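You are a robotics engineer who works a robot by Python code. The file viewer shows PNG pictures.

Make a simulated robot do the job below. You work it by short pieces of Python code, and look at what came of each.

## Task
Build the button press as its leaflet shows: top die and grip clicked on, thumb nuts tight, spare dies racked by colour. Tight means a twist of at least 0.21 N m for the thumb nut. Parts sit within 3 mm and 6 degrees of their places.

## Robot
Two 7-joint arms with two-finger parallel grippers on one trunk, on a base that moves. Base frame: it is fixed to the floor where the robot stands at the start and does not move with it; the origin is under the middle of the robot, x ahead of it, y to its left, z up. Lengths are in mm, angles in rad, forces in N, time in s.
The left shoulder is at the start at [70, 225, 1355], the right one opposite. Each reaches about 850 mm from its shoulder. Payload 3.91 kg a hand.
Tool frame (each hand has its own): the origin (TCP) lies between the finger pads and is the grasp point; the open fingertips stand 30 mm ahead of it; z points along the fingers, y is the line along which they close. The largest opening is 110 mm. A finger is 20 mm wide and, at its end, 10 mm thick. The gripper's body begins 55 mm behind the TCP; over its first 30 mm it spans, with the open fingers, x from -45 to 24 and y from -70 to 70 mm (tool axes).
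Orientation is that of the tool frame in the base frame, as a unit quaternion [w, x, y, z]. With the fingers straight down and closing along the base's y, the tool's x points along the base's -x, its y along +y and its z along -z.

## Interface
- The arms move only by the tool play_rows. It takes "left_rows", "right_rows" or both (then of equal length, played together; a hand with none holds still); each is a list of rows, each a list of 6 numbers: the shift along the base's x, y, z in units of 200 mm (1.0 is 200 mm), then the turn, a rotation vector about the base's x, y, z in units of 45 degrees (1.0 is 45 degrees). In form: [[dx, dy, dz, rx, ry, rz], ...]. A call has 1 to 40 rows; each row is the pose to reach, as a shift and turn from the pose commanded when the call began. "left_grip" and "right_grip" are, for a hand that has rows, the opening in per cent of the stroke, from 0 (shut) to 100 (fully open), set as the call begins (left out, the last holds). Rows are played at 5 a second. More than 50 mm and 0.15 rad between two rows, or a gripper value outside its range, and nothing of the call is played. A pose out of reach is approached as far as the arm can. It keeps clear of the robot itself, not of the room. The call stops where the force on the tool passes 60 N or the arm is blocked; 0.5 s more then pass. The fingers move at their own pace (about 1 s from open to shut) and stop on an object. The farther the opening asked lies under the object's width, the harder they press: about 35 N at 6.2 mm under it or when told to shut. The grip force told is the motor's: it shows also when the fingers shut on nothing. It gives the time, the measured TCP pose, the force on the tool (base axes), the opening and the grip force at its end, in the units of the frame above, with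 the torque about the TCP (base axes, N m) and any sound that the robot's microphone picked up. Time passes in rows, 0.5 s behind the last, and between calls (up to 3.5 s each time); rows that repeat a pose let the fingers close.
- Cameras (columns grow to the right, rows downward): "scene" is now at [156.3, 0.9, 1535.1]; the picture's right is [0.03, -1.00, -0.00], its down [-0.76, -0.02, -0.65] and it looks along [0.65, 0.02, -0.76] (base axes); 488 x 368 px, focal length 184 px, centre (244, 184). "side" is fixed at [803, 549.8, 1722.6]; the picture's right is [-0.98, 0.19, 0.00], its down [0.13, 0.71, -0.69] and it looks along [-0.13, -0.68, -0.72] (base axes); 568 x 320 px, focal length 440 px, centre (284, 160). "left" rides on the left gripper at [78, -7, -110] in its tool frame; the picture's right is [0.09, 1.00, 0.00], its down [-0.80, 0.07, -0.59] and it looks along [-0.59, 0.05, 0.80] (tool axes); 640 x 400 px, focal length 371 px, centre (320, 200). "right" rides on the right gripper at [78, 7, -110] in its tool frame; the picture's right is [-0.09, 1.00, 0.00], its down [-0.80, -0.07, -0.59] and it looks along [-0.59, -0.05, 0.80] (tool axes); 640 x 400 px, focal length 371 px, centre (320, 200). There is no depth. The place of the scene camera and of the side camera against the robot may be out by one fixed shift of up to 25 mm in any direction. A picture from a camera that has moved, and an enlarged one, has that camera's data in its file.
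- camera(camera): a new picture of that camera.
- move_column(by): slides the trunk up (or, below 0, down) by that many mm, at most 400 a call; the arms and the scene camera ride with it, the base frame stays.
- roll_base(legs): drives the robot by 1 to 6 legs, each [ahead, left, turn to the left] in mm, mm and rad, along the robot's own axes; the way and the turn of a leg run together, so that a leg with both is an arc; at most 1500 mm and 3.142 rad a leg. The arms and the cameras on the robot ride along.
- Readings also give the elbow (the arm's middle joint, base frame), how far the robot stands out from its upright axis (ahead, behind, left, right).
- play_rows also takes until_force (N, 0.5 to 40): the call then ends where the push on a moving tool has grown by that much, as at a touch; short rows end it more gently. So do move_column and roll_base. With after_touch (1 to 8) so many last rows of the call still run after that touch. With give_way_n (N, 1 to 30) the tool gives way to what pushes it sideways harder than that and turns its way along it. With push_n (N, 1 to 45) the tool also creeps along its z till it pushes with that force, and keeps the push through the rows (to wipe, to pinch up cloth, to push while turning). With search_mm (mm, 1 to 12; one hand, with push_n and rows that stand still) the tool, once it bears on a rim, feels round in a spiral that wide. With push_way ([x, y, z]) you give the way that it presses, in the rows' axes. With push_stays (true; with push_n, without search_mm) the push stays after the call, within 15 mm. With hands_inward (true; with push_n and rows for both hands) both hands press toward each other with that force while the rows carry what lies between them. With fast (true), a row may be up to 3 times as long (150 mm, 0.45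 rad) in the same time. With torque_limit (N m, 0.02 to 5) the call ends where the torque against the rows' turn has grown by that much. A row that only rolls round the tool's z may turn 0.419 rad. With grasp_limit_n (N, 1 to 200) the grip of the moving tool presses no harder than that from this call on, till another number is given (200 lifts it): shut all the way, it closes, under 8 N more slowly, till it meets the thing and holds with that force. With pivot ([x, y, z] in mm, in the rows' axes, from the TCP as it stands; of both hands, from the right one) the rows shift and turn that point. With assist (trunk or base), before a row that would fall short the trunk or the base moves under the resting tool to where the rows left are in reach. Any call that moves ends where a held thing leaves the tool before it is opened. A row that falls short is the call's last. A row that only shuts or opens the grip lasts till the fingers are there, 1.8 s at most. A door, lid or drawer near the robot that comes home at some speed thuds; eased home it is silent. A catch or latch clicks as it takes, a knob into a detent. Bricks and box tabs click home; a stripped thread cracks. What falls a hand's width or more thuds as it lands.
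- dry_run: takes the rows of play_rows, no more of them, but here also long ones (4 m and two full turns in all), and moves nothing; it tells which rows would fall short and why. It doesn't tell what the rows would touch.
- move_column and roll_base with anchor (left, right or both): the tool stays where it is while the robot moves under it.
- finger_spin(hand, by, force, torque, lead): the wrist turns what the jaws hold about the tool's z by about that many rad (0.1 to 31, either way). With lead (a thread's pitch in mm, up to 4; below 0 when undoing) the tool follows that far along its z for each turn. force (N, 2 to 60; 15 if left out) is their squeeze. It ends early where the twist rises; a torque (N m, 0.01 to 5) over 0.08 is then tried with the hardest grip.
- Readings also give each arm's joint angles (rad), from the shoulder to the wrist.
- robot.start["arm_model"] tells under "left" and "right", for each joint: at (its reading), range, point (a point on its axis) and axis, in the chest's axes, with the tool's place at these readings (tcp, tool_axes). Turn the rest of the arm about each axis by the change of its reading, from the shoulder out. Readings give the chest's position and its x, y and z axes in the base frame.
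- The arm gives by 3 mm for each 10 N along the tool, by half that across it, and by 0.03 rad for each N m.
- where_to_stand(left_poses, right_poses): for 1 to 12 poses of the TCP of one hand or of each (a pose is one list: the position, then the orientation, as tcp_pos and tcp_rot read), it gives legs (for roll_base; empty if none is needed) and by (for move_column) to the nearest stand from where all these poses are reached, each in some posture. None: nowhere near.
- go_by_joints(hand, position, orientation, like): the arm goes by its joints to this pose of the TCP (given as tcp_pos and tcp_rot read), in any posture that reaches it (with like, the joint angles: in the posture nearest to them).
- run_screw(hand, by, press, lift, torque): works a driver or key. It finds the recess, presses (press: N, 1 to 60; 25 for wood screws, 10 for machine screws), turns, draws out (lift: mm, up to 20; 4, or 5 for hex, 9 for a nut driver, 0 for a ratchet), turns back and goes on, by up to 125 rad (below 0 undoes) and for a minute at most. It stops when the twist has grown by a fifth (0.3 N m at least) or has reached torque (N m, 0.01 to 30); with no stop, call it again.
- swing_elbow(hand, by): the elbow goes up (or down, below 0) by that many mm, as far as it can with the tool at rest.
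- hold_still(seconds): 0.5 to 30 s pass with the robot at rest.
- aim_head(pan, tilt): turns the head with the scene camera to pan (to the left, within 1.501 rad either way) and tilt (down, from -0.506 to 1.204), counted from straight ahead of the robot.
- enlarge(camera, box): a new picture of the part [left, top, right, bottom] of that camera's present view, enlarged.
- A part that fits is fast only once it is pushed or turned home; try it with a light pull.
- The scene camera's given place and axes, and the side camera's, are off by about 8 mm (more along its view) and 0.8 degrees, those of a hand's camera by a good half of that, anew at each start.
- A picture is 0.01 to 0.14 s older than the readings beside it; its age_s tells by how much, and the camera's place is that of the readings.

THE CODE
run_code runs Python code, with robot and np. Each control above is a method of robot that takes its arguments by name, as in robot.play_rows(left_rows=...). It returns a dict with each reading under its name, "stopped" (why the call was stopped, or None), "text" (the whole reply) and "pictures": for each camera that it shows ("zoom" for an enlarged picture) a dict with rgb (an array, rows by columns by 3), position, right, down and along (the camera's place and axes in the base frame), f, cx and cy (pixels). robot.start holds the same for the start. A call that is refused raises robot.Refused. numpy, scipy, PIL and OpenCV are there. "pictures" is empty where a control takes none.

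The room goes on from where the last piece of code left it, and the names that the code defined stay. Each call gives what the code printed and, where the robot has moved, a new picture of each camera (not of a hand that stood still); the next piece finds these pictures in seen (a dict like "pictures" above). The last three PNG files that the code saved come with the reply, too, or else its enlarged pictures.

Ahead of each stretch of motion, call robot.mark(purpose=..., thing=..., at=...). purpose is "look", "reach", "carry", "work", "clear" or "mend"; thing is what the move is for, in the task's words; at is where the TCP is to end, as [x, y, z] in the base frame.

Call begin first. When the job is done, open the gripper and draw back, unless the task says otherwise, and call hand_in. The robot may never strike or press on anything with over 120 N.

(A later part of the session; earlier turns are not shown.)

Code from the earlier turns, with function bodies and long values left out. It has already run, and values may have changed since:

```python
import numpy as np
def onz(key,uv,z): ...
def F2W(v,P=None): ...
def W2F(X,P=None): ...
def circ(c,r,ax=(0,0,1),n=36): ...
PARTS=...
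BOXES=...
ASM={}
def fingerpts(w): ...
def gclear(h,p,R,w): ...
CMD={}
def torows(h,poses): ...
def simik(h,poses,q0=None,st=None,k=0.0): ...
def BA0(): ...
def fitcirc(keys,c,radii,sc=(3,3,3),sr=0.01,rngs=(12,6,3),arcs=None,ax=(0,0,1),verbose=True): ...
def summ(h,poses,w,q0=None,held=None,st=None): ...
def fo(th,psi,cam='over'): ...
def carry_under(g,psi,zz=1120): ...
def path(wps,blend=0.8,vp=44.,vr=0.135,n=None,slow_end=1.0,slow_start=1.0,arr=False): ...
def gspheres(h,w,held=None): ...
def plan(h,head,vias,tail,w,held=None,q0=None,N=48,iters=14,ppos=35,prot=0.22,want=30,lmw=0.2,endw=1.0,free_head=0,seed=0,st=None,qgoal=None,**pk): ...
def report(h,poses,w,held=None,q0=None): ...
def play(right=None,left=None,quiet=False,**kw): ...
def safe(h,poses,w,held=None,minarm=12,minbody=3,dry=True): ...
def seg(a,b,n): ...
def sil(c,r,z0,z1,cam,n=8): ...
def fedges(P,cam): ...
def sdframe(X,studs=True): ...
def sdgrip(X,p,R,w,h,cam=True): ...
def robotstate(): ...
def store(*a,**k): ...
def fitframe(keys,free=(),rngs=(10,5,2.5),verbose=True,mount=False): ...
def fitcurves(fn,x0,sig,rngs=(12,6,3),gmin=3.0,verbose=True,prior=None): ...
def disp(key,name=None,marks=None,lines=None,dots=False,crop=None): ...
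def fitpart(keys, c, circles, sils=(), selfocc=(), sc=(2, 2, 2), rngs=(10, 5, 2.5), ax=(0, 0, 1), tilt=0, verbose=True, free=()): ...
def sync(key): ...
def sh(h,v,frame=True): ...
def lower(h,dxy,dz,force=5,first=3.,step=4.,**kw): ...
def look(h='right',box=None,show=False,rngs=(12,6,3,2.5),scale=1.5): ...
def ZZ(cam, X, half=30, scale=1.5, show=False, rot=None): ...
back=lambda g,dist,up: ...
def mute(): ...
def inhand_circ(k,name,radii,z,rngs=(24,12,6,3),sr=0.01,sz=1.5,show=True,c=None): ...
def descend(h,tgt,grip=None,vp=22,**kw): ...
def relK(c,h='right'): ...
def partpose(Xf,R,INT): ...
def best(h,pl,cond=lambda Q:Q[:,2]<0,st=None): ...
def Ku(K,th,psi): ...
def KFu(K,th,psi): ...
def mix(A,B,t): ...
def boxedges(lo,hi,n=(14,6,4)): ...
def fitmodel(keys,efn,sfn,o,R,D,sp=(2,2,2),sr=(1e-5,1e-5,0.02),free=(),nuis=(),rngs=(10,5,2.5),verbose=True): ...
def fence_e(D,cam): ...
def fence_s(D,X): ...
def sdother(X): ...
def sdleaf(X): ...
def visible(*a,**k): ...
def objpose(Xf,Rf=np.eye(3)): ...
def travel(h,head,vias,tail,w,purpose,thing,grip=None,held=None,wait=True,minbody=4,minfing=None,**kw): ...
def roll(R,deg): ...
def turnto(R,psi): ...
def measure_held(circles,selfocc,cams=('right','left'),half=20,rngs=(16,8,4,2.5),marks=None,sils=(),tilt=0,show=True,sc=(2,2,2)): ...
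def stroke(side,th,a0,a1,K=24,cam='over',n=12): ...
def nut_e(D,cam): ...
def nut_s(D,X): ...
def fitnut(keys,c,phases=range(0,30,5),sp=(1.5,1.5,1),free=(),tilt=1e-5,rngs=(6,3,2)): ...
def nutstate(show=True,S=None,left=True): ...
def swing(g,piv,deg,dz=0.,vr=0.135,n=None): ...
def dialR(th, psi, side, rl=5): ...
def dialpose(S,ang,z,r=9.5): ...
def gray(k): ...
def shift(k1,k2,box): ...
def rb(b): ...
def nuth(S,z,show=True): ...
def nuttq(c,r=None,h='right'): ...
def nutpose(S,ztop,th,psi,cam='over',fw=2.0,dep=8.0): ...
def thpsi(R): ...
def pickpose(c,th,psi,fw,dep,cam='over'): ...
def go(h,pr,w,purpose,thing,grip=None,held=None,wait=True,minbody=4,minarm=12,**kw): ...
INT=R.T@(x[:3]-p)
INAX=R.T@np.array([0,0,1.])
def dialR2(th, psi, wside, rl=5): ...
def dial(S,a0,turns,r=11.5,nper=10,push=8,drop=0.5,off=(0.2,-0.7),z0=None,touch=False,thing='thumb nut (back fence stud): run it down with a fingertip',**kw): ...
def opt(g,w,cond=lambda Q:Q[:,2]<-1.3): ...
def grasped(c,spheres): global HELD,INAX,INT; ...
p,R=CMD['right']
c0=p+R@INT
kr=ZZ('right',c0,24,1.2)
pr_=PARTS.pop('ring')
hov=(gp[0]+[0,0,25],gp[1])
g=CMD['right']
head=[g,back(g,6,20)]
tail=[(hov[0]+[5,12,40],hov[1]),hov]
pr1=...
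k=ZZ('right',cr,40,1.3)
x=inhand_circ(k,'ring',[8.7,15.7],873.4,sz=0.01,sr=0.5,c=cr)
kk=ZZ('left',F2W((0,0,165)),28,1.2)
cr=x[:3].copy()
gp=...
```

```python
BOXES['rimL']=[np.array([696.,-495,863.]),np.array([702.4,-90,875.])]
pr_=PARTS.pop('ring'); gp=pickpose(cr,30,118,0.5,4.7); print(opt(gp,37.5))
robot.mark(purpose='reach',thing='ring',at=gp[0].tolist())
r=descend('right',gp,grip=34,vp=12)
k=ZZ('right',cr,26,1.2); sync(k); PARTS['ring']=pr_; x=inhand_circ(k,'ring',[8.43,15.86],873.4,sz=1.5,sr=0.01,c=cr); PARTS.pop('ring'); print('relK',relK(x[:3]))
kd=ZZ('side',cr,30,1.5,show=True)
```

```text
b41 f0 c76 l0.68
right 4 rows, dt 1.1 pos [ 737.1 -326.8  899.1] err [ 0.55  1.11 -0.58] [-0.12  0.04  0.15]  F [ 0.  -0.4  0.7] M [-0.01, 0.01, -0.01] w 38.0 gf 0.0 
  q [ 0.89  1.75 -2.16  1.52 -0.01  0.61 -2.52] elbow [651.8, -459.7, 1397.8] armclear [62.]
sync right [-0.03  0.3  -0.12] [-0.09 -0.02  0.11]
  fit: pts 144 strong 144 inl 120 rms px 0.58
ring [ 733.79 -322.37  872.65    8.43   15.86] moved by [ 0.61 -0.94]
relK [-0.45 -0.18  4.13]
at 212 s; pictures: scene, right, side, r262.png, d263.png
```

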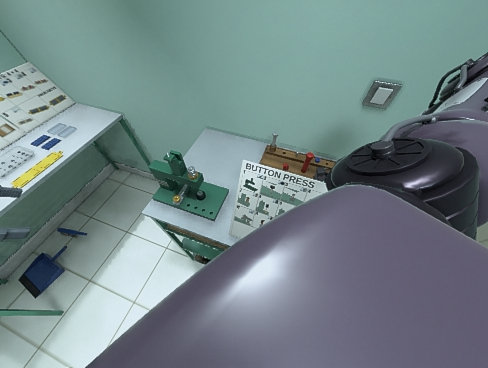

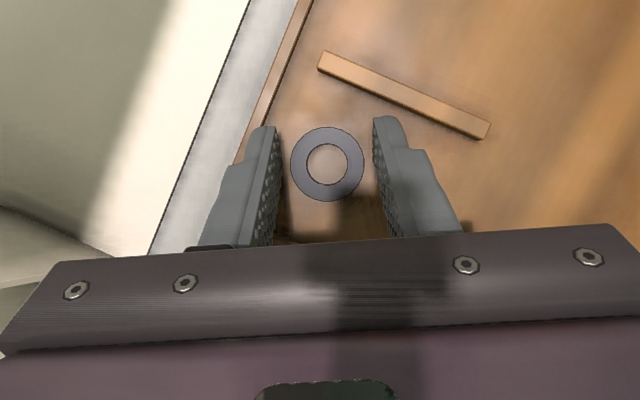

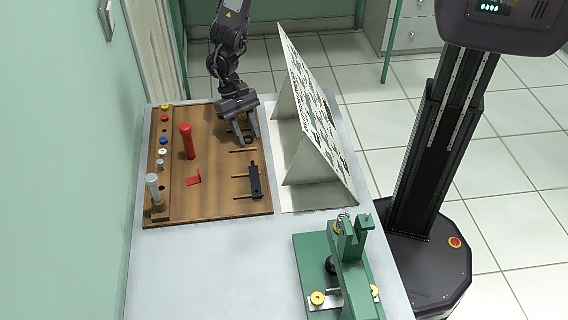

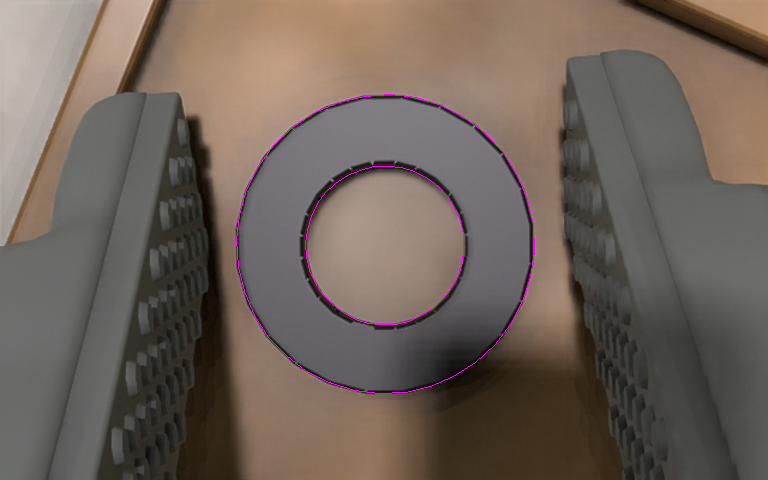

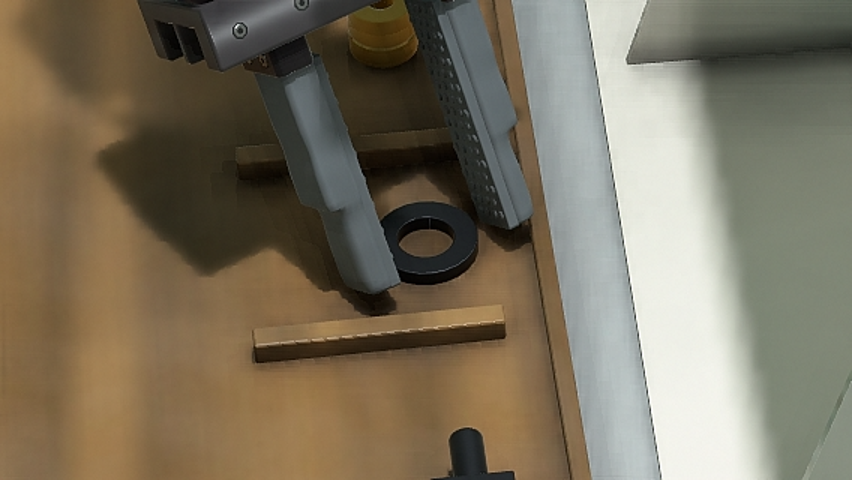

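```python
R=grasped(np.r_[x[:2],873.2],[(2.4,4)]); g=CMD['right']
HELD=[(*(INT-2.4*INAX+12.5*(R.T@np.array([np.cos(t),np.sin(t),0]))),3) for t in np.arange(8)*np.pi/4]
gb=partpose((-0.1,-0.45,181.5+4.8+5),turnto(R,98),INT)
pr=plan('right',[g,(g[0]+[0,0,30],g[1])],[(np.array([770,-200,1010.]),fo(30,112)),(np.array([755,-40,1085.]),fo(30,105)),(np.array([670,70,1130.]),fo(30,100))],[(gb[0]+[8,-4,14],gb[1]),gb],31,HELD,iters=14,ppos=25,prot=0.15,lmw=0.15,slow_end=1.6,slow_start=1.8)
r=go('right',pr,31,'carry','ring',grip=0,held=HELD)
c,ks=measure_held([(0,15.86),(0,8.6),(-4.8,15.86)],[(15.86,-4.8,0)],half=24,tilt=0.08,marks=[F2W((-0.1,-0.45,181.5))])
```

```text
INT [-8.06  0.   25.71]
cost 7.4 {'n': 16, 'err': 0.0, 'arm': 50, 'at': 15, 'lm': 0.24, 'j': 5, 'lat': 10, 'dq': 0.16, 'qend': array([ 1.16,  1.2 , -1.27,  1.95, -1.02, -0.23, -1.5 ]), 'el': array([ 695., -308., 1340.])}
body[leaf,frame,parts,room] [26. 64. 41. 59.] fing [33.  6.  3. -0.] held [47.  4. 16. -1.]
right 17 rows, dt 4.5 pos [ 601.3   96.2 1099.9] err [-0.12 -2.12 -1.09] [ 0.04  0.2  -0.02]  F [-0.1 -0.1  0.9] M [0.0, -0.01, 0.0] w 28.9 gf 35.1 
  q [ 1.13  1.2  -1.25  1.97 -1.02 -0.24 -1.5 ] elbow [698.0, -311.6, 1340.7] armclear [48.]
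  posture off plan by 0.03
  fit: pts 96 strong 92 inl 75 rms px 0.4
   ('right', 66) [-0.47  0.14  0.19] [-0.04 -0.01  0.  ]
sync right [-0.57 -2.   -0.59] [-0.1   0.21 -0.09]
from grasp [ -0.72  -2.72 190.59]
  fit: pts 322 strong 311 inl 302 rms px 0.43
   ('left', 66) [0.08 0.16 0.23] [-0.06 -0.    0.01]
sync left [-0.55  0.56 -0.55] [-0.02 -0.03 -0.04]
  fit: pts 156 strong 156 inl 123 rms px 0.48
fit [ -0.19  -3.76 190.32] in tool [-9.15  0.39 25.4 ] [-8.06  0.   25.71] axis [-0.46 -1.08]
at 217 s; pictures: scene, right, side, r266.png, l267.png
```

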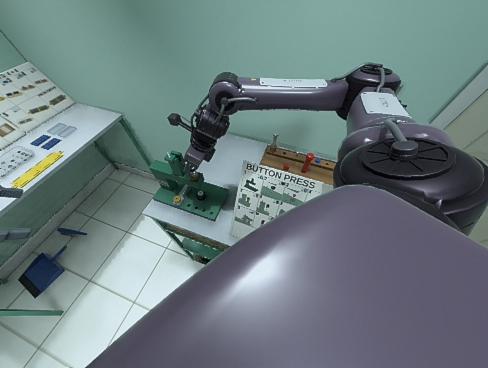

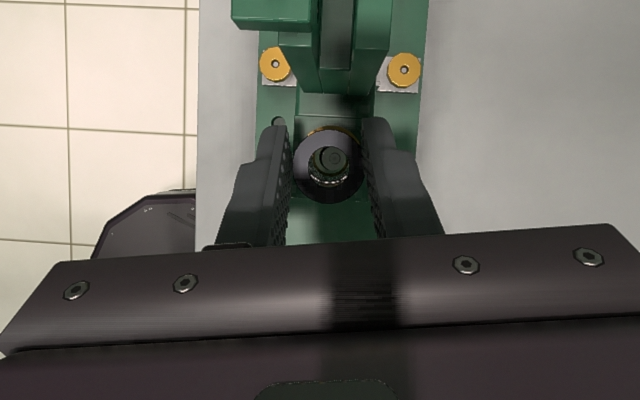

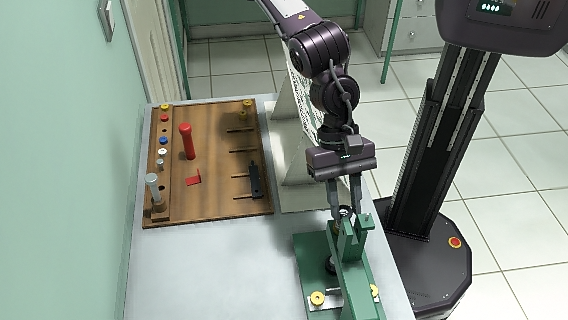

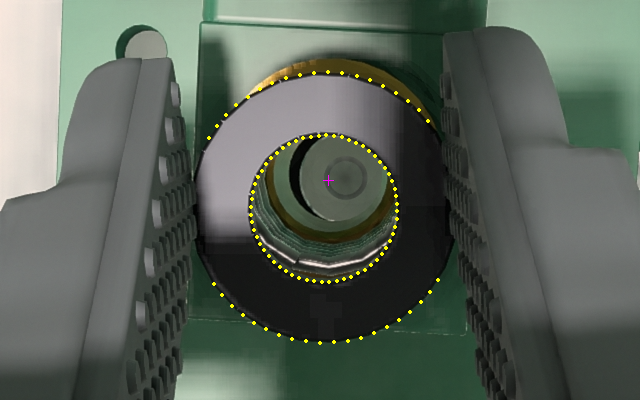

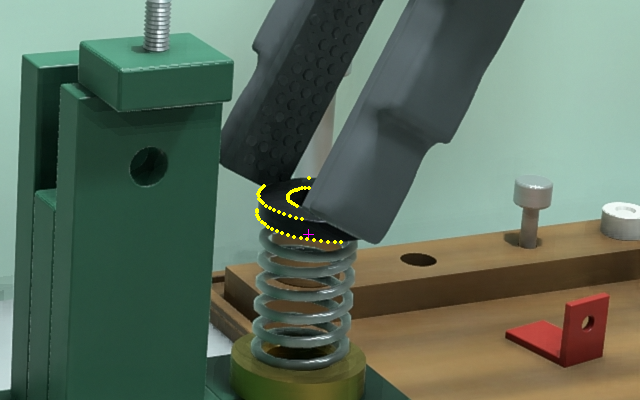

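```python
p,R=CMD['right']; INT=R.T@(c-p)
robot.mark(purpose='carry',thing='ring',at=(p+[0.1,3.3,-4.2]).tolist())
r=play(right=[sh('right',(0.05,3.2,-0.8)),sh('right',(0.05,3.3,-2.6)),sh('right',(0.05,3.3,-4.2))],until_force=4)
c,ks=measure_held([(0,15.86),(0,8.6),(-4.8,15.86)],[(15.86,-4.8,0)],half=24,tilt=0.08,marks=[F2W((-0.1,-0.45,181.5))])
```

```text
right 3 rows, dt 0.9 pos [ 599.5  102.5 1096.7] err [-1.48  3.09  0.62] [-0.03 -0.06  0.07]  F [-0.2 -0.6 -0.3] M [-0.04, 0.02, 0.03] w 28.9 gf 34.9 
  q [ 1.13  1.18 -1.25  1.95 -1.01 -0.25 -1.51] elbow [697.8, -308.2, 1337.7] armclear [47.]
  fit: pts 107 strong 101 inl 93 rms px 0.46
   ('right', 67) [0.65 0.15 0.32] [-0.08 -0.01  0.  ]
sync right [-0.77  0.9   0.68] [-0.14 -0.03  0.06]
from grasp [ -1.07   0.65 186.84]
  fit: pts 322 strong 311 inl 301 rms px 0.44
   ('left', 67) [-0.08  0.26  0.34] [-0.06 -0.02  0.01]
sync left [-0.16 -0.25  0.14] [-0.   -0.01 -0.02]
  fit: pts 151 strong 151 inl 137 rms px 0.45
fit [ -1.05   0.65 186.65] in tool [-9.25  0.41 25.56] [-9.15  0.39 25.4 ] axis [-0.49 -0.32]
at 218 s; pictures: scene, right, side, r270.png, l271.png
```

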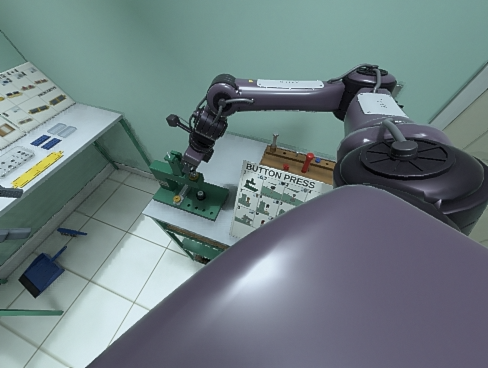

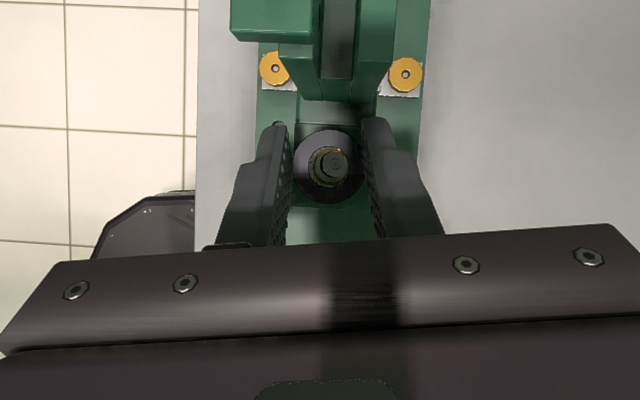

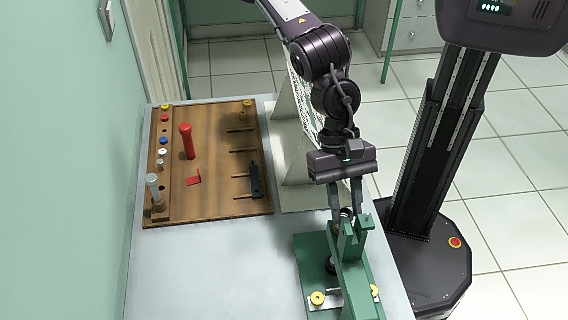

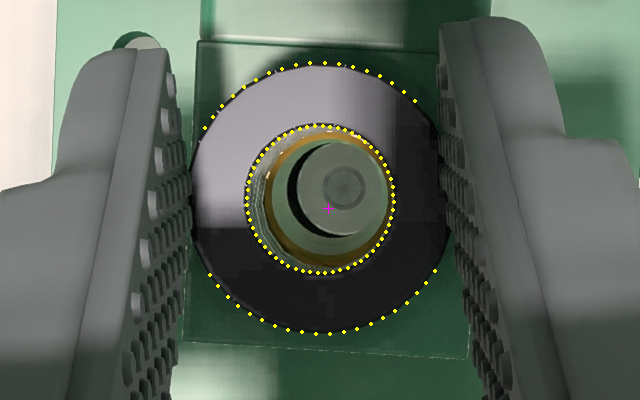

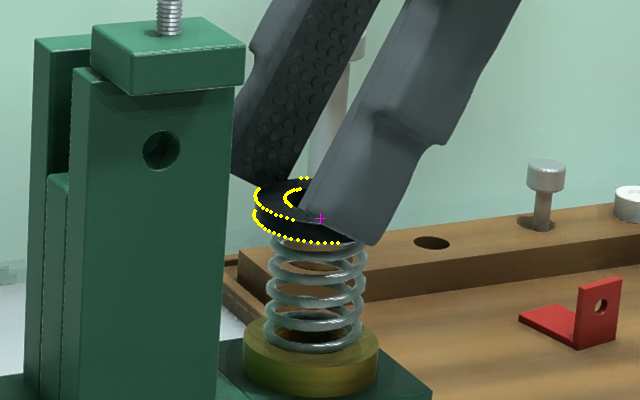

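```python
r=play(right=[sh('right',(0.85,-0.9,-0.3))])
c,ks=measure_held([(0,15.86),(0,8.6),(-4.8,15.86)],[(15.86,-4.8,0)],half=24,tilt=0.08,marks=[F2W((-0.17,-0.3,181.5))])
```

```text
right 1 rows, dt 0.6 pos [ 599.4  101.3 1095.9] err [-1.49  1.61 -0.62] [ 0.27 -0.01  0.  ]  F [0.7 0.5 1.9] M [0.07, 0.0, 0.05] w 28.9 gf 34.8 
  q [ 1.12  1.19 -1.25  1.96 -1.01 -0.25 -1.51] elbow [697.0, -309.2, 1339.6] armclear [47.]
  fit: pts 106 strong 99 inl 87 rms px 0.46
   ('right', 68) [ 0.62  0.2  -0.11] [-0.08 -0.02 -0.01]
sync right [-0.6   0.41 -0.18] [0.14 0.01 0.01]
from grasp [ -1.     0.38 186.31]
  fit: pts 322 strong 309 inl 297 rms px 0.43
   ('left', 68) [-0.18  0.25  0.5 ] [-0.08 -0.03  0.02]
sync left [-0.38 -0.07  0.45] [0.02 0.01 0.05]
  fit: pts 153 strong 153 inl 140 rms px 0.47
fit [ -0.97   0.38 186.33] in tool [-9.15  0.41 25.38] [-9.15  0.39 25.4 ] axis [-0.25 -0.56]
at 218 s; pictures: scene, side, r274.png, l275.png
```

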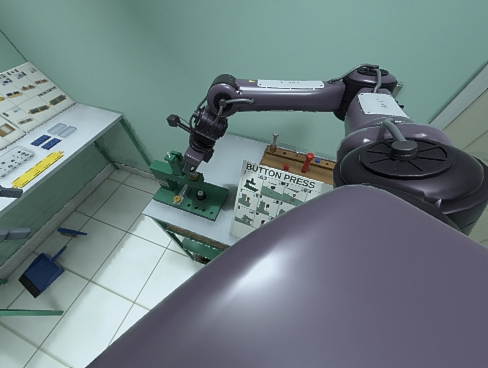

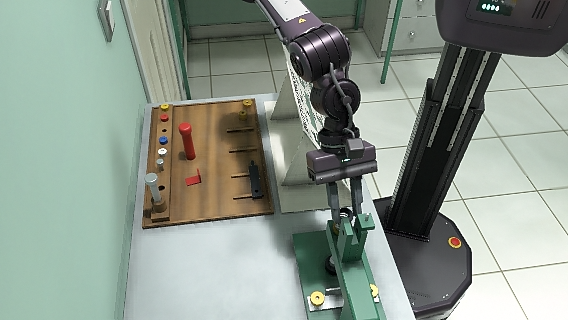

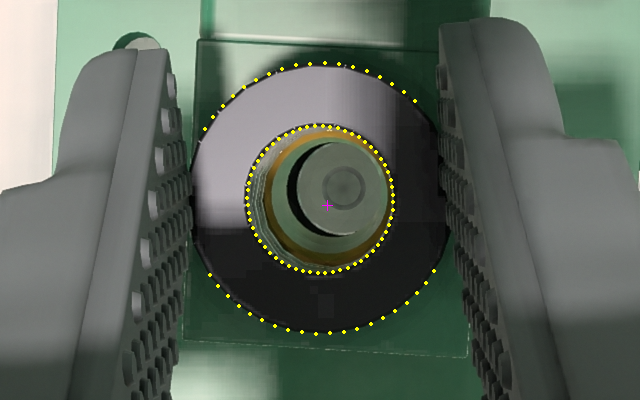

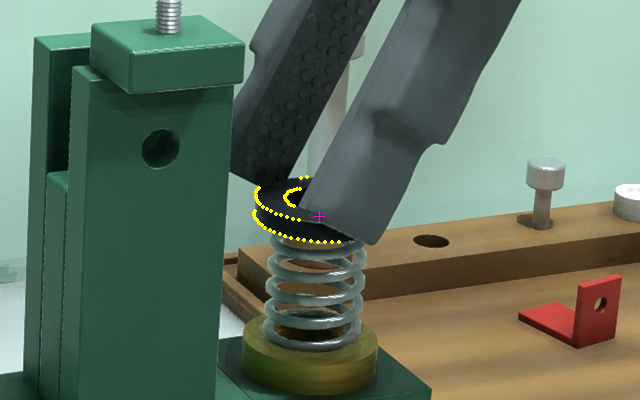

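```python
ASM['ring']=(-1,0.4,15.9,181.5,186.3)
cm=np.array([963.1,-115.4,991.5]); pm=PARTS.pop('ram')
for th in (25,30,40):
    print('pick',th,' | '.join('%d:%s'%(psi,opt(pickpose(cm,th,psi,0.5,11),40)) for psi in range(20,121,20)))
    print('lift',th,' | '.join('%d:%s'%(psi,opt(pickpose(cm+[0,0,60],th,psi,0.5,11),40)) for psi in range(20,121,20)))
    print('hover',th,' | '.join('%d:%s'%(psi,opt(pickpose(F2W((0,0,315)),th,psi,0.5,11),28,lambda Q:Q[:,2]<0)) for psi in range(60,141,20)))
    print('place',th,' | '.join('%d:%s'%(psi,opt(pickpose(F2W((0,0,200)),th,psi,0.5,11),36,lambda Q:Q[:,2]<0)) for psi in range(60,141,20)))
PARTS['ram']=pm
kd=ZZ('side',cm-[0,0,55],70,1.5,show=True); kk=ZZ('left',cm-[0,0,55],70,1.5,show=True)
```

```text
pick 25 20:b20 f39 c65 l0.66 | 40:b20 f33 c70 l0.48 | 60:b20 f31 c59 l0.71 | 80:b12 f30 c31 l0.57 | 100:b-1 f24 c2 l0.35 | 120:b-26 f13 c-26 l0.05
lift 25 20:b20 f39 c75 l0.48 | 40:b20 f33 c75 l0.57 | 60:b20 f31 c59 l0.58 | 80:b12 f30 c32 l0.47 | 100:b-1 f24 c2 l0.09 | 120:b-26 f13 c-25 l0.02
hover 25 60:b143 f61 c121 l0.31 | 80:b144 f64 c101 l0.37 | 100:b133 f67 c102 l0.42 | 120:b129 f67 c98 l0.41 | 140:b147 f64 c99 l0.38
place 25 60:b46 f3 c85 l0.41 | 80:b56 f3 c74 l0.50 | 100:b61 f3 c68 l0.54 | 120:b58 f3 c62 l0.41 | 140:b53 f2 c68 l0.48
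pick 30 20:b36 f40 c69 l0.52 | 40:b33 f34 c69 l0.85 | 60:b24 f31 c68 l0.89 | 80:b13 f31 c34 l0.73 | 100:b-3 f22 c-1 l0.21 | 120:b-35 f9 c-35 l0.12
lift 30 20:b36 f40 c73 l0.56 | 40:b33 f34 - | 60:b24 f31 c68 l0.46 | 80:b13 f31 c35 l0.60 | 100:b-3 f22 c-1 l0.01 | 120:b-35 f9 c-34 l0.01
hover 30 60:b144 f62 c96 l0.28 | 80:b138 f66 c98 l0.41 | 100:b121 f69 c91 l0.45 | 120:b115 f69 c92 l0.43 | 140:b136 f65 c93 l0.39
place 30 60:b52 f3 c83 l0.45 | 80:b61 f3 c74 l0.42 | 100:b66 f3 c58 l0.54 | 120:b61 f3 c56 l0.44 | 140:b55 f2 c72 l0.55
pick 40 20:b66 f42 c71 l0.68 | 40:b52 f35 - | 60:b32 f32 - | 80:b16 f32 c40 l1.02 | 100:b-6 f20 c-7 l0.42 | 120:b-51 f3 -
lift 40 20:b66 f42 c72 l0.11 | 40:b52 f35 c68 l0.81 | 60:b32 f32 c73 l0.88 | 80:b16 f32 c41 l0.79 | 100:b-6 f20 c-6 l0.08 | 120:b-51 f3 c-50 l0.28
hover 40 60:b138 f62 c100 l0.29 | 80:b128 f67 c74 l0.31 | 100:b98 f72 c66 l0.41 | 120:b97 f71 c65 l0.55 | 140:b122 f67 c91 l0.53
place 40 60:b60 f3 c66 l0.38 | 80:b72 f3 c56 l0.38 | 100:b68 f3 c42 l0.47 | 120:b68 f3 c56 l0.64 | 140:b60 f3 c68 l0.67
at 218 s; pictures: d276.png, l277.png
```

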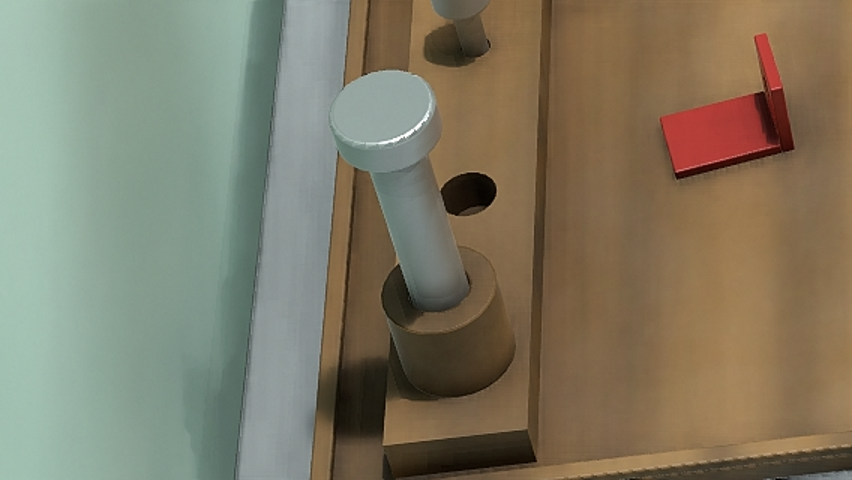

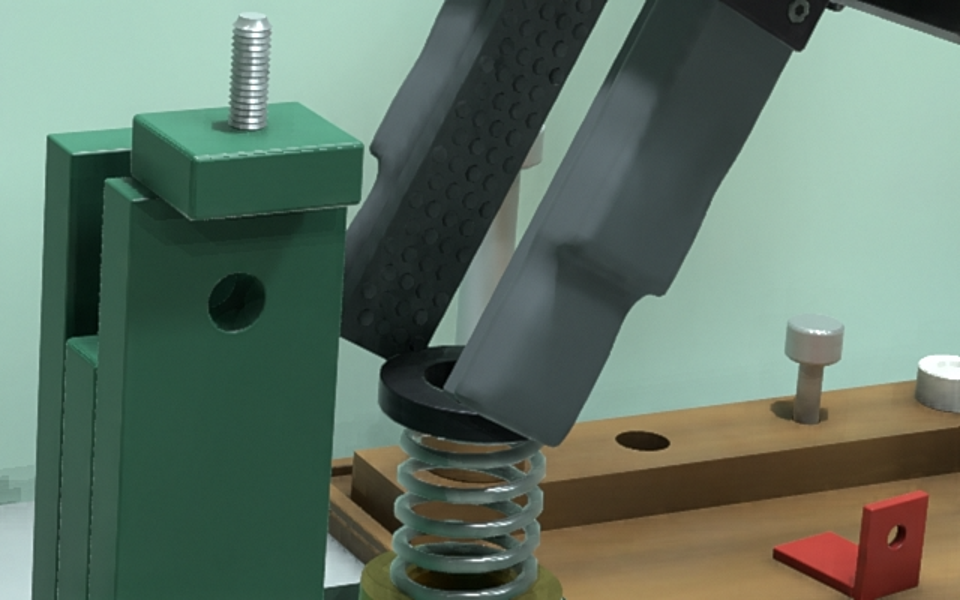

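```python
gp=pickpose(cm,30,50,1,10); hov=(gp[0]+[0,0,25],gp[1]); g=CMD['right']; sk=ASM.pop('ring')
head=[g,back(g,4,18)]; tail=[(hov[0]+[-22,6,22],hov[1]),hov]
pr1=plan('right',head,[(np.array([670,70,1140.]),fo(29,98)),(np.array([800,-30,1110.]),fo(30,80))],tail,40,iters=14,prot=0.2,lmw=0.15,slow_end=1.4,slow_start=1.6)
r=go('right',pr1,40,'reach','ram',grip=36.5); ASM['ring']=sk
k=ZZ('right',cm,30,1); sync(k); x=inhand_circ(k,'ram',[13.3],991.5,sz=0.01,sr=1,c=cm)
look('left'); kk=ZZ('left',F2W((0,0,180)),24,1.2); c=fitpart([kk],F2W((-1,0.4,186.3)),[(0,15.86),(0,8.6),(-4.8,15.86)],selfocc=[(15.86,-4.8,0)],sc=(0.3,2,2)); print('ring',W2F(c)); disp(kk,dots=True)
k2=ZZ('left',cm-[0,0,45],60,1.5,show=True)
```

```text
cost 6.1 {'n': 13, 'err': 0.0, 'arm': 50, 'at': 1, 'lm': 0.41, 'j': 5, 'lat': 1, 'dq': 0.1, 'qend': array([ 0.94,  1.54, -1.34,  1.3 , -0.66,  0.05, -1.48]), 'el': array([ 679., -404., 1373.])}
body[leaf,frame,parts,room] [45. 60. 90. 32.] fing [63.  6. 16. 32.]
right 14 rows, dt 3.7 pos [ 961.8 -119.2 1036.6] err [ 3.57  1.69 -0.88] [-0.1  -0.28 -0.22]  F [ 0.7 -0.3  0.6] M [-0.02, 0.0, -0.01] w 39.8 gf 0.2 
  q [ 0.85  1.54 -1.25  1.31 -0.65  0.04 -1.48] elbow [677.8, -408.4, 1375.5] armclear [74.]
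  posture off plan by 0.09
sync right [ 2.74  1.16 -0.46] [-0.11 -0.14 -0.26]
  fit: pts 72 strong 72 inl 48 rms px 0.61
ram [ 964.76 -114.97  991.5    12.97] moved by [1.71 0.42]
  fit: pts 322 strong 314 inl 296 rms px 0.4
   ('left', 69) [0.05 0.16 0.63] [-0.07 -0.   -0.01]
sync left [ 1.17 -0.06 -0.07] [ 0.02  0.06 -0.  ]
  fit: pts 153 strong 153 inl 138 rms px 0.54
ring [ -0.94  -0.19 186.51]
at 222 s; pictures: scene, right, side, r278.png, l280.png, l281.png
```

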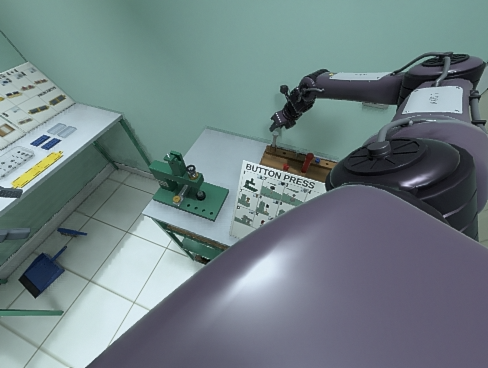

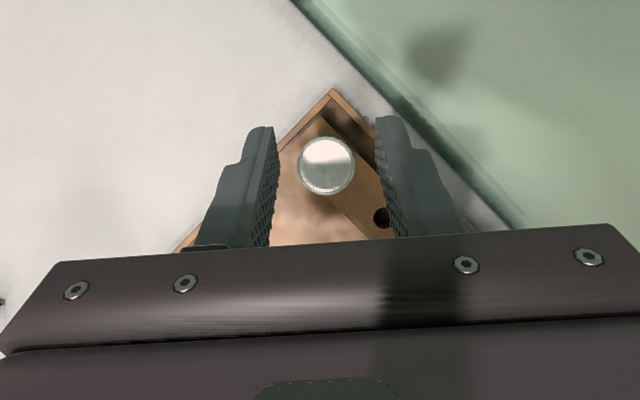

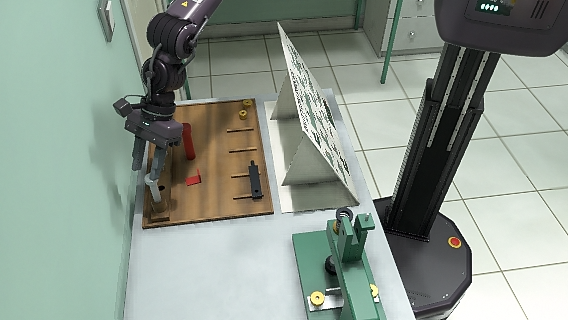

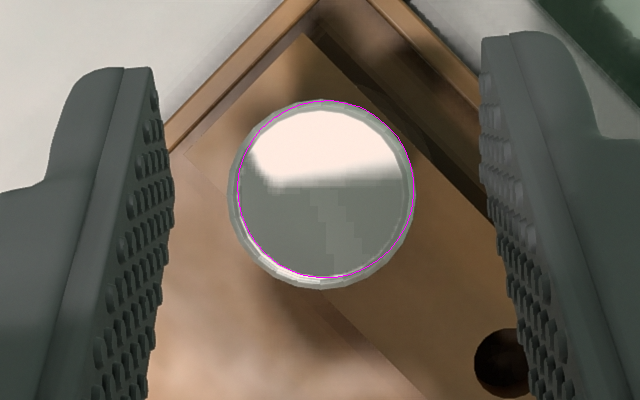

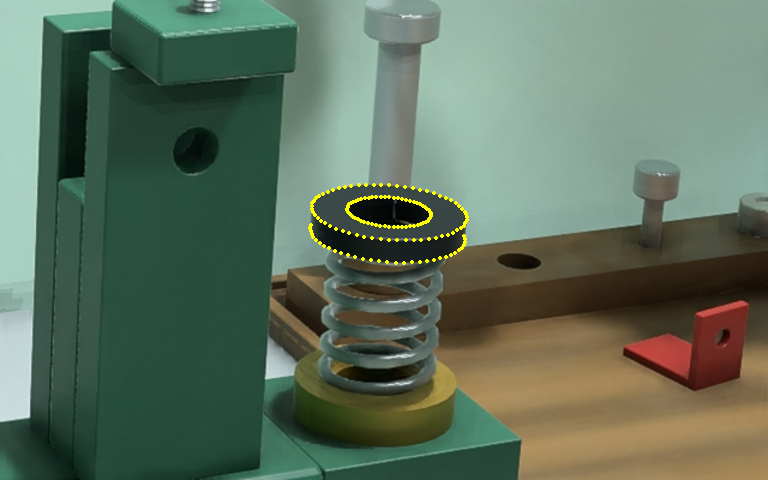

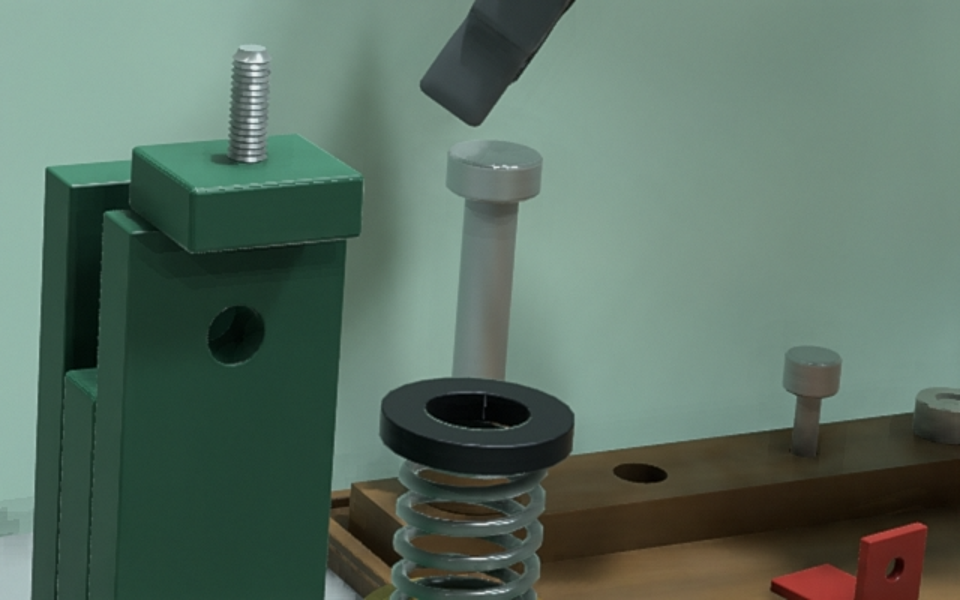

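```python
x=fitcirc(k,np.r_[onz(k,(322,194),990)[:2],990],[14.0],sc=(1,1,0.01),sr=0.5,rngs=(4,2.5)); print(x)
cm=np.r_[x[:2],991.5]; pm=PARTS.pop('ram'); gp=pickpose(cm,30,50,1.0,8.5)
robot.mark(purpose='reach',thing='ram',at=gp[0].tolist())
r=descend('right',gp,vp=14)
k=ZZ('right',cm,24,1); sync(k); x=fitcirc(k,cm-[0,0,1.5],[x[3]],sc=(2,2,1),sr=0.01,rngs=(8,4,2.5)); print(x,'relK',relK(x[:3]+[0,0,1.5])); disp(k,lines=[circ(x[:3],x[3])]); k2=ZZ('left',cm-[0,0,10],30,1.5,show=True)
```

```text
fit: pts 72 strong 72 inl 72 rms px 0.23
[ 963.68 -115.02  990.     14.01]
right 4 rows, dt 1.2 pos [ 956.7 -120.7 1013.4] err [-2.11 -0.19 -0.58] [-0.16 -0.1   0.18]  F [-0.3 -0.5 -0.7] M [0.01, -0.01, 0.03] w 39.8 gf 0.1 
  q [ 0.81  1.52 -1.28  1.29 -0.59  0.04 -1.48] elbow [682.0, -401.3, 1369.2] armclear [71.]
sync right [-1.62 -0.98 -0.73] [-0.18 -0.06  0.16]
  fit: pts 72 strong 72 inl 72 rms px 0.28
[ 963.2  -114.67  989.34   14.01] relK [2.96 0.08 8.64]
at 223 s; pictures: scene, right, side, r282.png, l283.png
```

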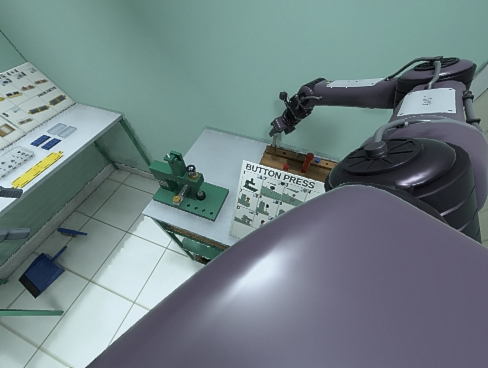

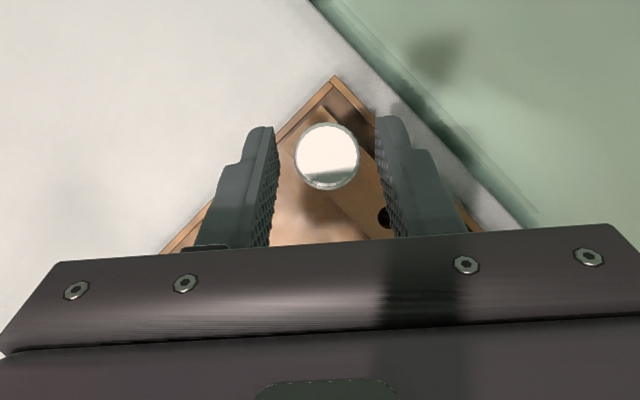

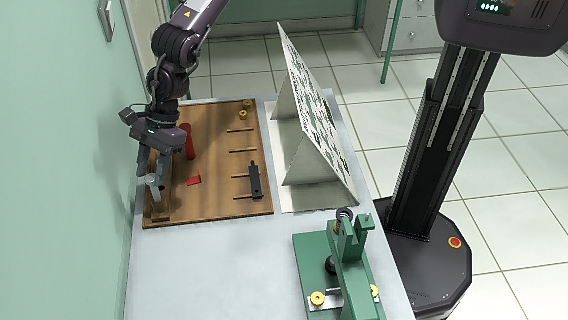

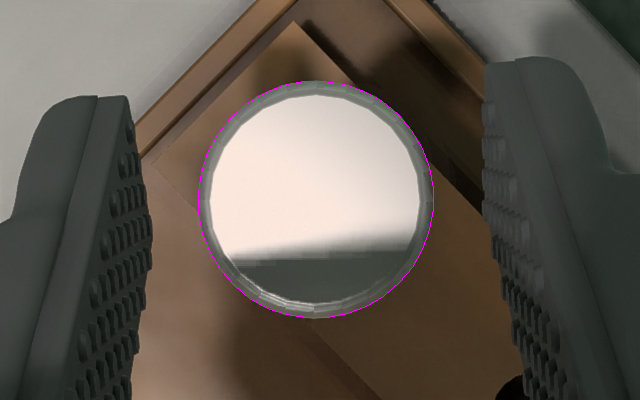

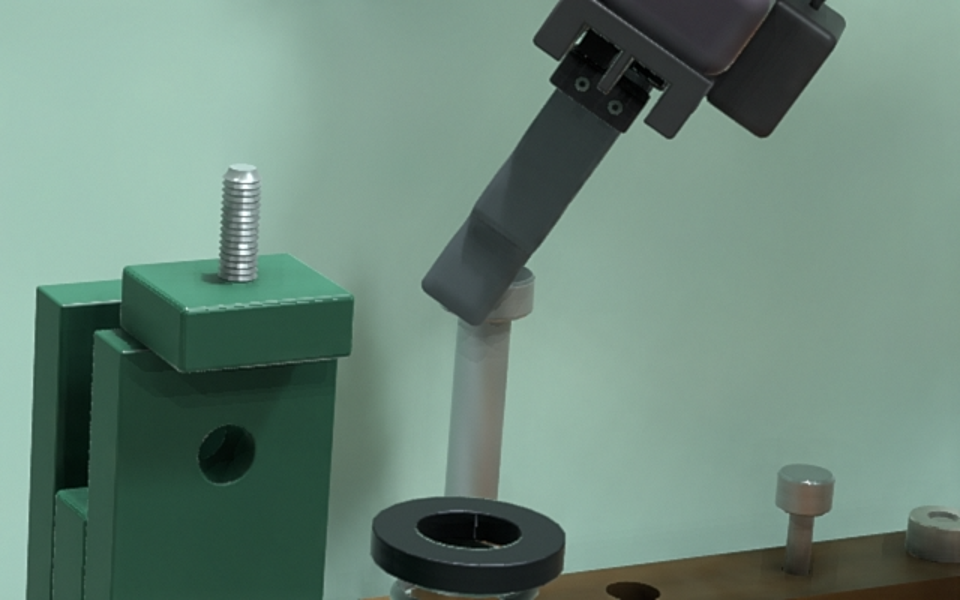

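```python
R=grasped(x[:3]+[0,0,1.5],[(5,14)]+[(d,8) for d in range(20,116,13)]+[(119,4)]); g=CMD['right']
gb=partpose((-0.5,-0.2,186.4+123+8),turnto(R,95),INT)
st_=PARTS.pop('ramstand')
pr=plan('right',[g,(g[0]+[0,0,45],g[1]),(g[0]+[-2,0,82],g[1])],[(np.array([850,-50,1165.]),fo(30,70)),(np.array([720,50,1235.]),fo(30,88))],[(gb[0]+[14,-5,12],gb[1]),gb],28,HELD,iters=14,ppos=25,prot=0.1,lmw=0.15,slow_end=1.8,slow_start=2.0,vp=36,blend=0.5)
PARTS['ramstand']=st_
print([(p-g[0]).round(1) for p,R_ in pr[:6]],[thpsi(R_) for p,R_ in pr])
```

```text
INT [-3.13  0.   23.99]
cost 14.7 {'n': 23, 'err': 0.0, 'arm': 59, 'at': 13, 'lm': 0.2, 'j': 5, 'lat': 21, 'dq': 0.33, 'qend': array([ 1.66,  1.2 , -1.44,  2.02, -1.26, -0.04, -1.25]), 'el': array([ 698., -303., 1399.])}
[array([0., 0., 8.]), array([-0. ,  0. , 23.9]), array([-0.4,  0. , 47.8]), array([-6.8,  6.7, 75.5]), array([-21.6,  26. ,  70.4]), array([-36.2,  45.4,  61.7])] [(30, 50), (30, 50), (30, 50), (32, 54), (37, 62), (44, 69), (50, 74), (57, 79), (63, 82), (69, 87), (66, 94), (61, 100), (57, 107), (53, 115), (49, 123), (45, 127), (41, 123), (37, 118), (34, 112), (32, 104), (30, 98), (30, 95), (30, 95)]
at 223 s; pictures: none, as the robot has not moved
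```

```python
st_=PARTS.pop('ramstand')
for vias in ([(np.array([880,-65,1150.]),fo(30,66)),(np.array([740,35,1225.]),fo(30,86))],[(np.array([850,-40,1140.]),fo(30,75)),(np.array([720,60,1220.]),fo(30,92))]):
    pr=path([g,(g[0]+[0,0,45],g[1]),(g[0]+[-2,0,82],g[1])]+vias+[(gb[0]+[22,-8,8],gb[1]),gb],slow_end=1.8,slow_start=2.0,vp=36,blend=0.5)
    print(summ('right',pr,28)); report('right',pr,28,HELD); Q,e=simik('right',pr); print(Q[::2].round(2)); print([(p-g[0]).round(1) for p,R_ in pr[:6]])
PARTS['ramstand']=st_
```

```text
{'n': 18, 'err': 0.0, 'arm': 57, 'at': 17, 'lm': 0.03, 'j': 5, 'lat': 16, 'dq': 0.08, 'qend': array([ 1.24,  1.13, -0.93,  1.99, -1.44, -0.14, -1.3 ]), 'el': array([ 696., -288., 1351.])}
body[leaf,frame,parts,room] [100. 158. 113.  33.] fing [138.  74. 106.  38.] held [133.   8.  -8.   7.]
[[ 0.83  1.52 -1.27  1.28 -0.62  0.05 -1.49]
 [ 0.88  1.58 -1.22  1.34 -0.72  0.04 -1.49]
 [ 0.95  1.64 -1.14  1.47 -0.87  0.04 -1.52]
 [ 1.01  1.64 -1.07  1.6  -0.99  0.05 -1.58]
 [ 1.06  1.6  -1.    1.72 -1.11  0.03 -1.57]
 [ 1.13  1.5  -0.93  1.79 -1.25  0.01 -1.55]
 [ 1.19  1.38 -0.9   1.86 -1.35 -0.02 -1.5 ]
 [ 1.22  1.25 -0.9   1.94 -1.41 -0.07 -1.4 ]
 [ 1.24  1.15 -0.92  1.98 -1.44 -0.12 -1.33]]
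[array([0. , 0. , 8.1]), array([-0. ,  0. , 24.2]), array([-0.5,  0. , 48.5]), array([-6.8,  3.9, 79.5]), array([-28.9,  20.3, 101.6]), array([-53.4,  38.7, 119.5])]
{'n': 18, 'err': 0.0, 'arm': 57, 'at': 17, 'lm': 0.03, 'j': 5, 'lat': 16, 'dq': 0.08, 'qend': array([ 1.25,  1.14, -0.94,  1.99, -1.43, -0.14, -1.3 ]), 'el': array([ 697., -289., 1352.])}
body[leaf,frame,parts,room] [101. 158. 113.  33.] fing [139.  74. 106.  38.] held [143.   8.  -8.   7.]
[[ 0.83  1.52 -1.27  1.28 -0.62  0.05 -1.49]
 [ 0.88  1.58 -1.22  1.34 -0.72  0.04 -1.49]
 [ 0.94  1.63 -1.15  1.47 -0.85  0.05 -1.54]
 [ 0.98  1.62 -1.1   1.59 -0.94  0.07 -1.63]
 [ 1.04  1.57 -1.03  1.69 -1.06  0.05 -1.66]
 [ 1.11  1.47 -0.97  1.76 -1.2   0.02 -1.64]
 [ 1.19  1.34 -0.93  1.8  -1.34 -0.01 -1.59]
 [ 1.23  1.24 -0.92  1.92 -1.4  -0.07 -1.43]
 [ 1.25  1.16 -0.93  1.98 -1.43 -0.12 -1.32]]
[array([0., 0., 8.]), array([-0. ,  0. , 24.1]), array([-0.5,  0.1, 48.2]), array([-7.6,  4.6, 78.5]), array([-32.2,  23.4,  94.8]), array([-58.6,  44. , 106.2])]
at 223 s; pictures: none, as the robot has not moved
```

```python
st_=PARTS.pop('ramstand')
for psi in (95,105,112):
    gb=partpose((-0.5,-0.2,186.4+123+8),turnto(R,psi),INT)
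    vias=[(np.array([870,-55,1150.]),turnto(R,50+(psi-50)*0.4)),(np.array([735,45,1222.]),turnto(R,50+(psi-50)*0.85))]
    pr=path([g,(g[0]+[0,0,48],g[1]),(g[0]+[-2,0,85],g[1])]+vias+[(gb[0]+[22,-8,6],gb[1]),gb],slow_end=1.8,slow_start=2.0,vp=36,blend=0.5)
    print(psi,summ('right',pr,28)); e_=partpose((-0.2,-0.3,196.5),turnto(R,psi),INT); print(summ('right',pr+path([gb,e_],vp=10),28)); sk=ASM.pop('ring'); print(gclear('right',*e_,37)[1]); ASM['ring']=sk
    print(robot.dry_run(right_rows=torows('right',pr))['text'][:300])
PARTS['ramstand']=st_
```

```text
95 {'n': 18, 'err': 0.0, 'arm': 57, 'at': 17, 'lm': 0.03, 'j': 5, 'lat': 17, 'dq': 0.09, 'qend': array([ 1.24,  1.14, -0.93,  1.99, -1.44, -0.14, -1.3 ]), 'el': array([ 696., -289., 1351.])}
{'n': 32, 'err': 0.0, 'arm': 47, 'at': 31, 'lm': 0.03, 'j': 5, 'lat': 17, 'dq': 0.09, 'qend': array([ 0.98,  1.18, -1.06,  1.97, -1.09, -0.3 , -1.48]), 'el': array([ 691., -311., 1321.])}
[122.25   8.92 283.4  207.75]
every row is in reach
105 {'n': 18, 'err': 0.0, 'arm': 57, 'at': 17, 'lm': 0.05, 'j': 5, 'lat': 16, 'dq': 0.09, 'qend': array([ 1.23,  1.15, -0.92,  1.94, -1.41, -0.04, -1.52]), 'el': array([ 697., -292., 1352.])}
{'n': 32, 'err': 0.0, 'arm': 48, 'at': 31, 'lm': 0.05, 'j': 5, 'lat': 16, 'dq': 0.09, 'qend': array([ 0.98,  1.18, -1.05,  1.92, -1.08, -0.18, -1.68]), 'el': array([ 691., -313., 1322.])}
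[125.9    8.88 286.89 207.75]
every row is in reach
112 {'n': 18, 'err': 0.0, 'arm': 57, 'at': 17, 'lm': 0.04, 'j': 5, 'lat': 15, 'dq': 0.09, 'qend': array([ 1.23,  1.14, -0.92,  1.9 , -1.42,  0.03, -1.67]), 'el': array([ 697., -291., 1351.])}
{'n': 32, 'err': 0.0, 'arm': 48, 'at': 31, 'lm': 0.04, 'j': 5, 'lat': 15, 'dq': 0.09, 'qend': array([ 0.98,  1.17, -1.04,  1.87, -1.1 , -0.1 , -1.82]), 'el': array([ 691., -310., 1321.])}
[123.26   8.86 289.29 207.75]
every row is in reach
at 223 s; pictures: scene, side
```

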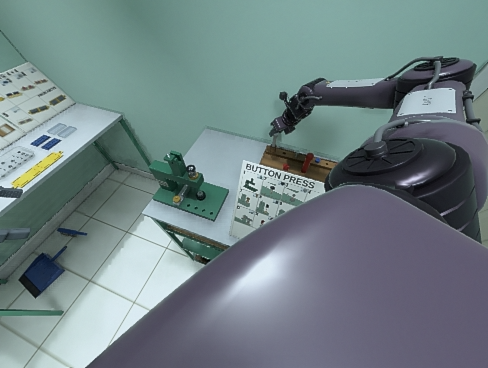

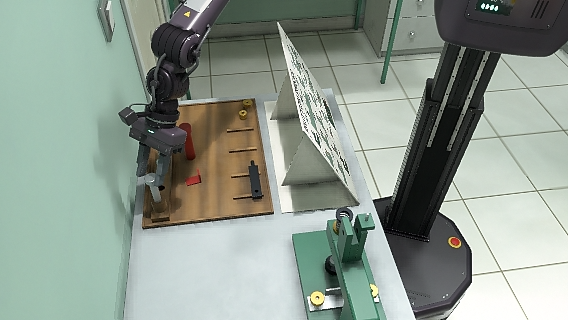

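```python
psi=100; gb=partpose((-0.5,-0.2,186.4+123+8),turnto(R,psi),INT)
vias=[(np.array([870,-55,1150.]),turnto(R,50+(psi-50)*0.4)),(np.array([735,45,1222.]),turnto(R,50+(psi-50)*0.85))]
pr=path([g,(g[0]+[0,0,50],g[1]),(g[0]+[-2,0,88],g[1])]+vias+[(gb[0]+[22,-8,6],gb[1]),gb],slow_end=1.8,slow_start=2.0,vp=36,blend=0.5)
r=go('right',pr,28,'carry','ram',grip=0,held=HELD)
k=look(); look('left'); p,R=CMD['right']; c0=p+R@INT; print(W2F(c0))
kk=ZZ('left',c0-[0,0,70],85,1.8); disp(kk,lines=[circ(c0,14),circ(c0-[0,0,110],8),circ(c0-[0,0,123],4)])
kd=ZZ('side',c0-[0,0,80],60,1.8,show=True)
```

```text
body[leaf,frame,parts,room] [101. 158. 108.  33.] fing [141.  74.  65.  38.] held [137.   8. -24.  -1.]
right 19 rows, dt 4.8 pos [ 601.5   97.1 1224.5] err [-0.2   1.88  1.37] [-0.11  0.34 -0.26]  F [-0.2 -0.6 -3.6] M [-0.03, -0.03, -0.01] w 26.8 gf 34.5 
  q [ 1.4   1.18 -1.13  2.   -1.34 -0.05 -1.37] elbow [702.1, -298.0, 1375.9] armclear [64.]
  posture off plan by 0.2
  fit: pts 170 strong 153 inl 120 rms px 0.46
   ('right', 71) [-0.17  0.85  0.58] [-0.07 -0.02 -0.02]
sync right [-0.12 -0.36  0.4 ] [-0.22  0.29 -0.19]
  fit: pts 322 strong 310 inl 298 rms px 0.44
   ('left', 71) [-0.36 -0.28  0.37] [-0.01 -0.05  0.02]
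sync left [-0.91 -0.08 -0.52] [-0.01 -0.06 -0.  ]
[ -0.73  -0.47 317.91]
at 228 s; pictures: scene, right, side, l286.png, d287.png
```

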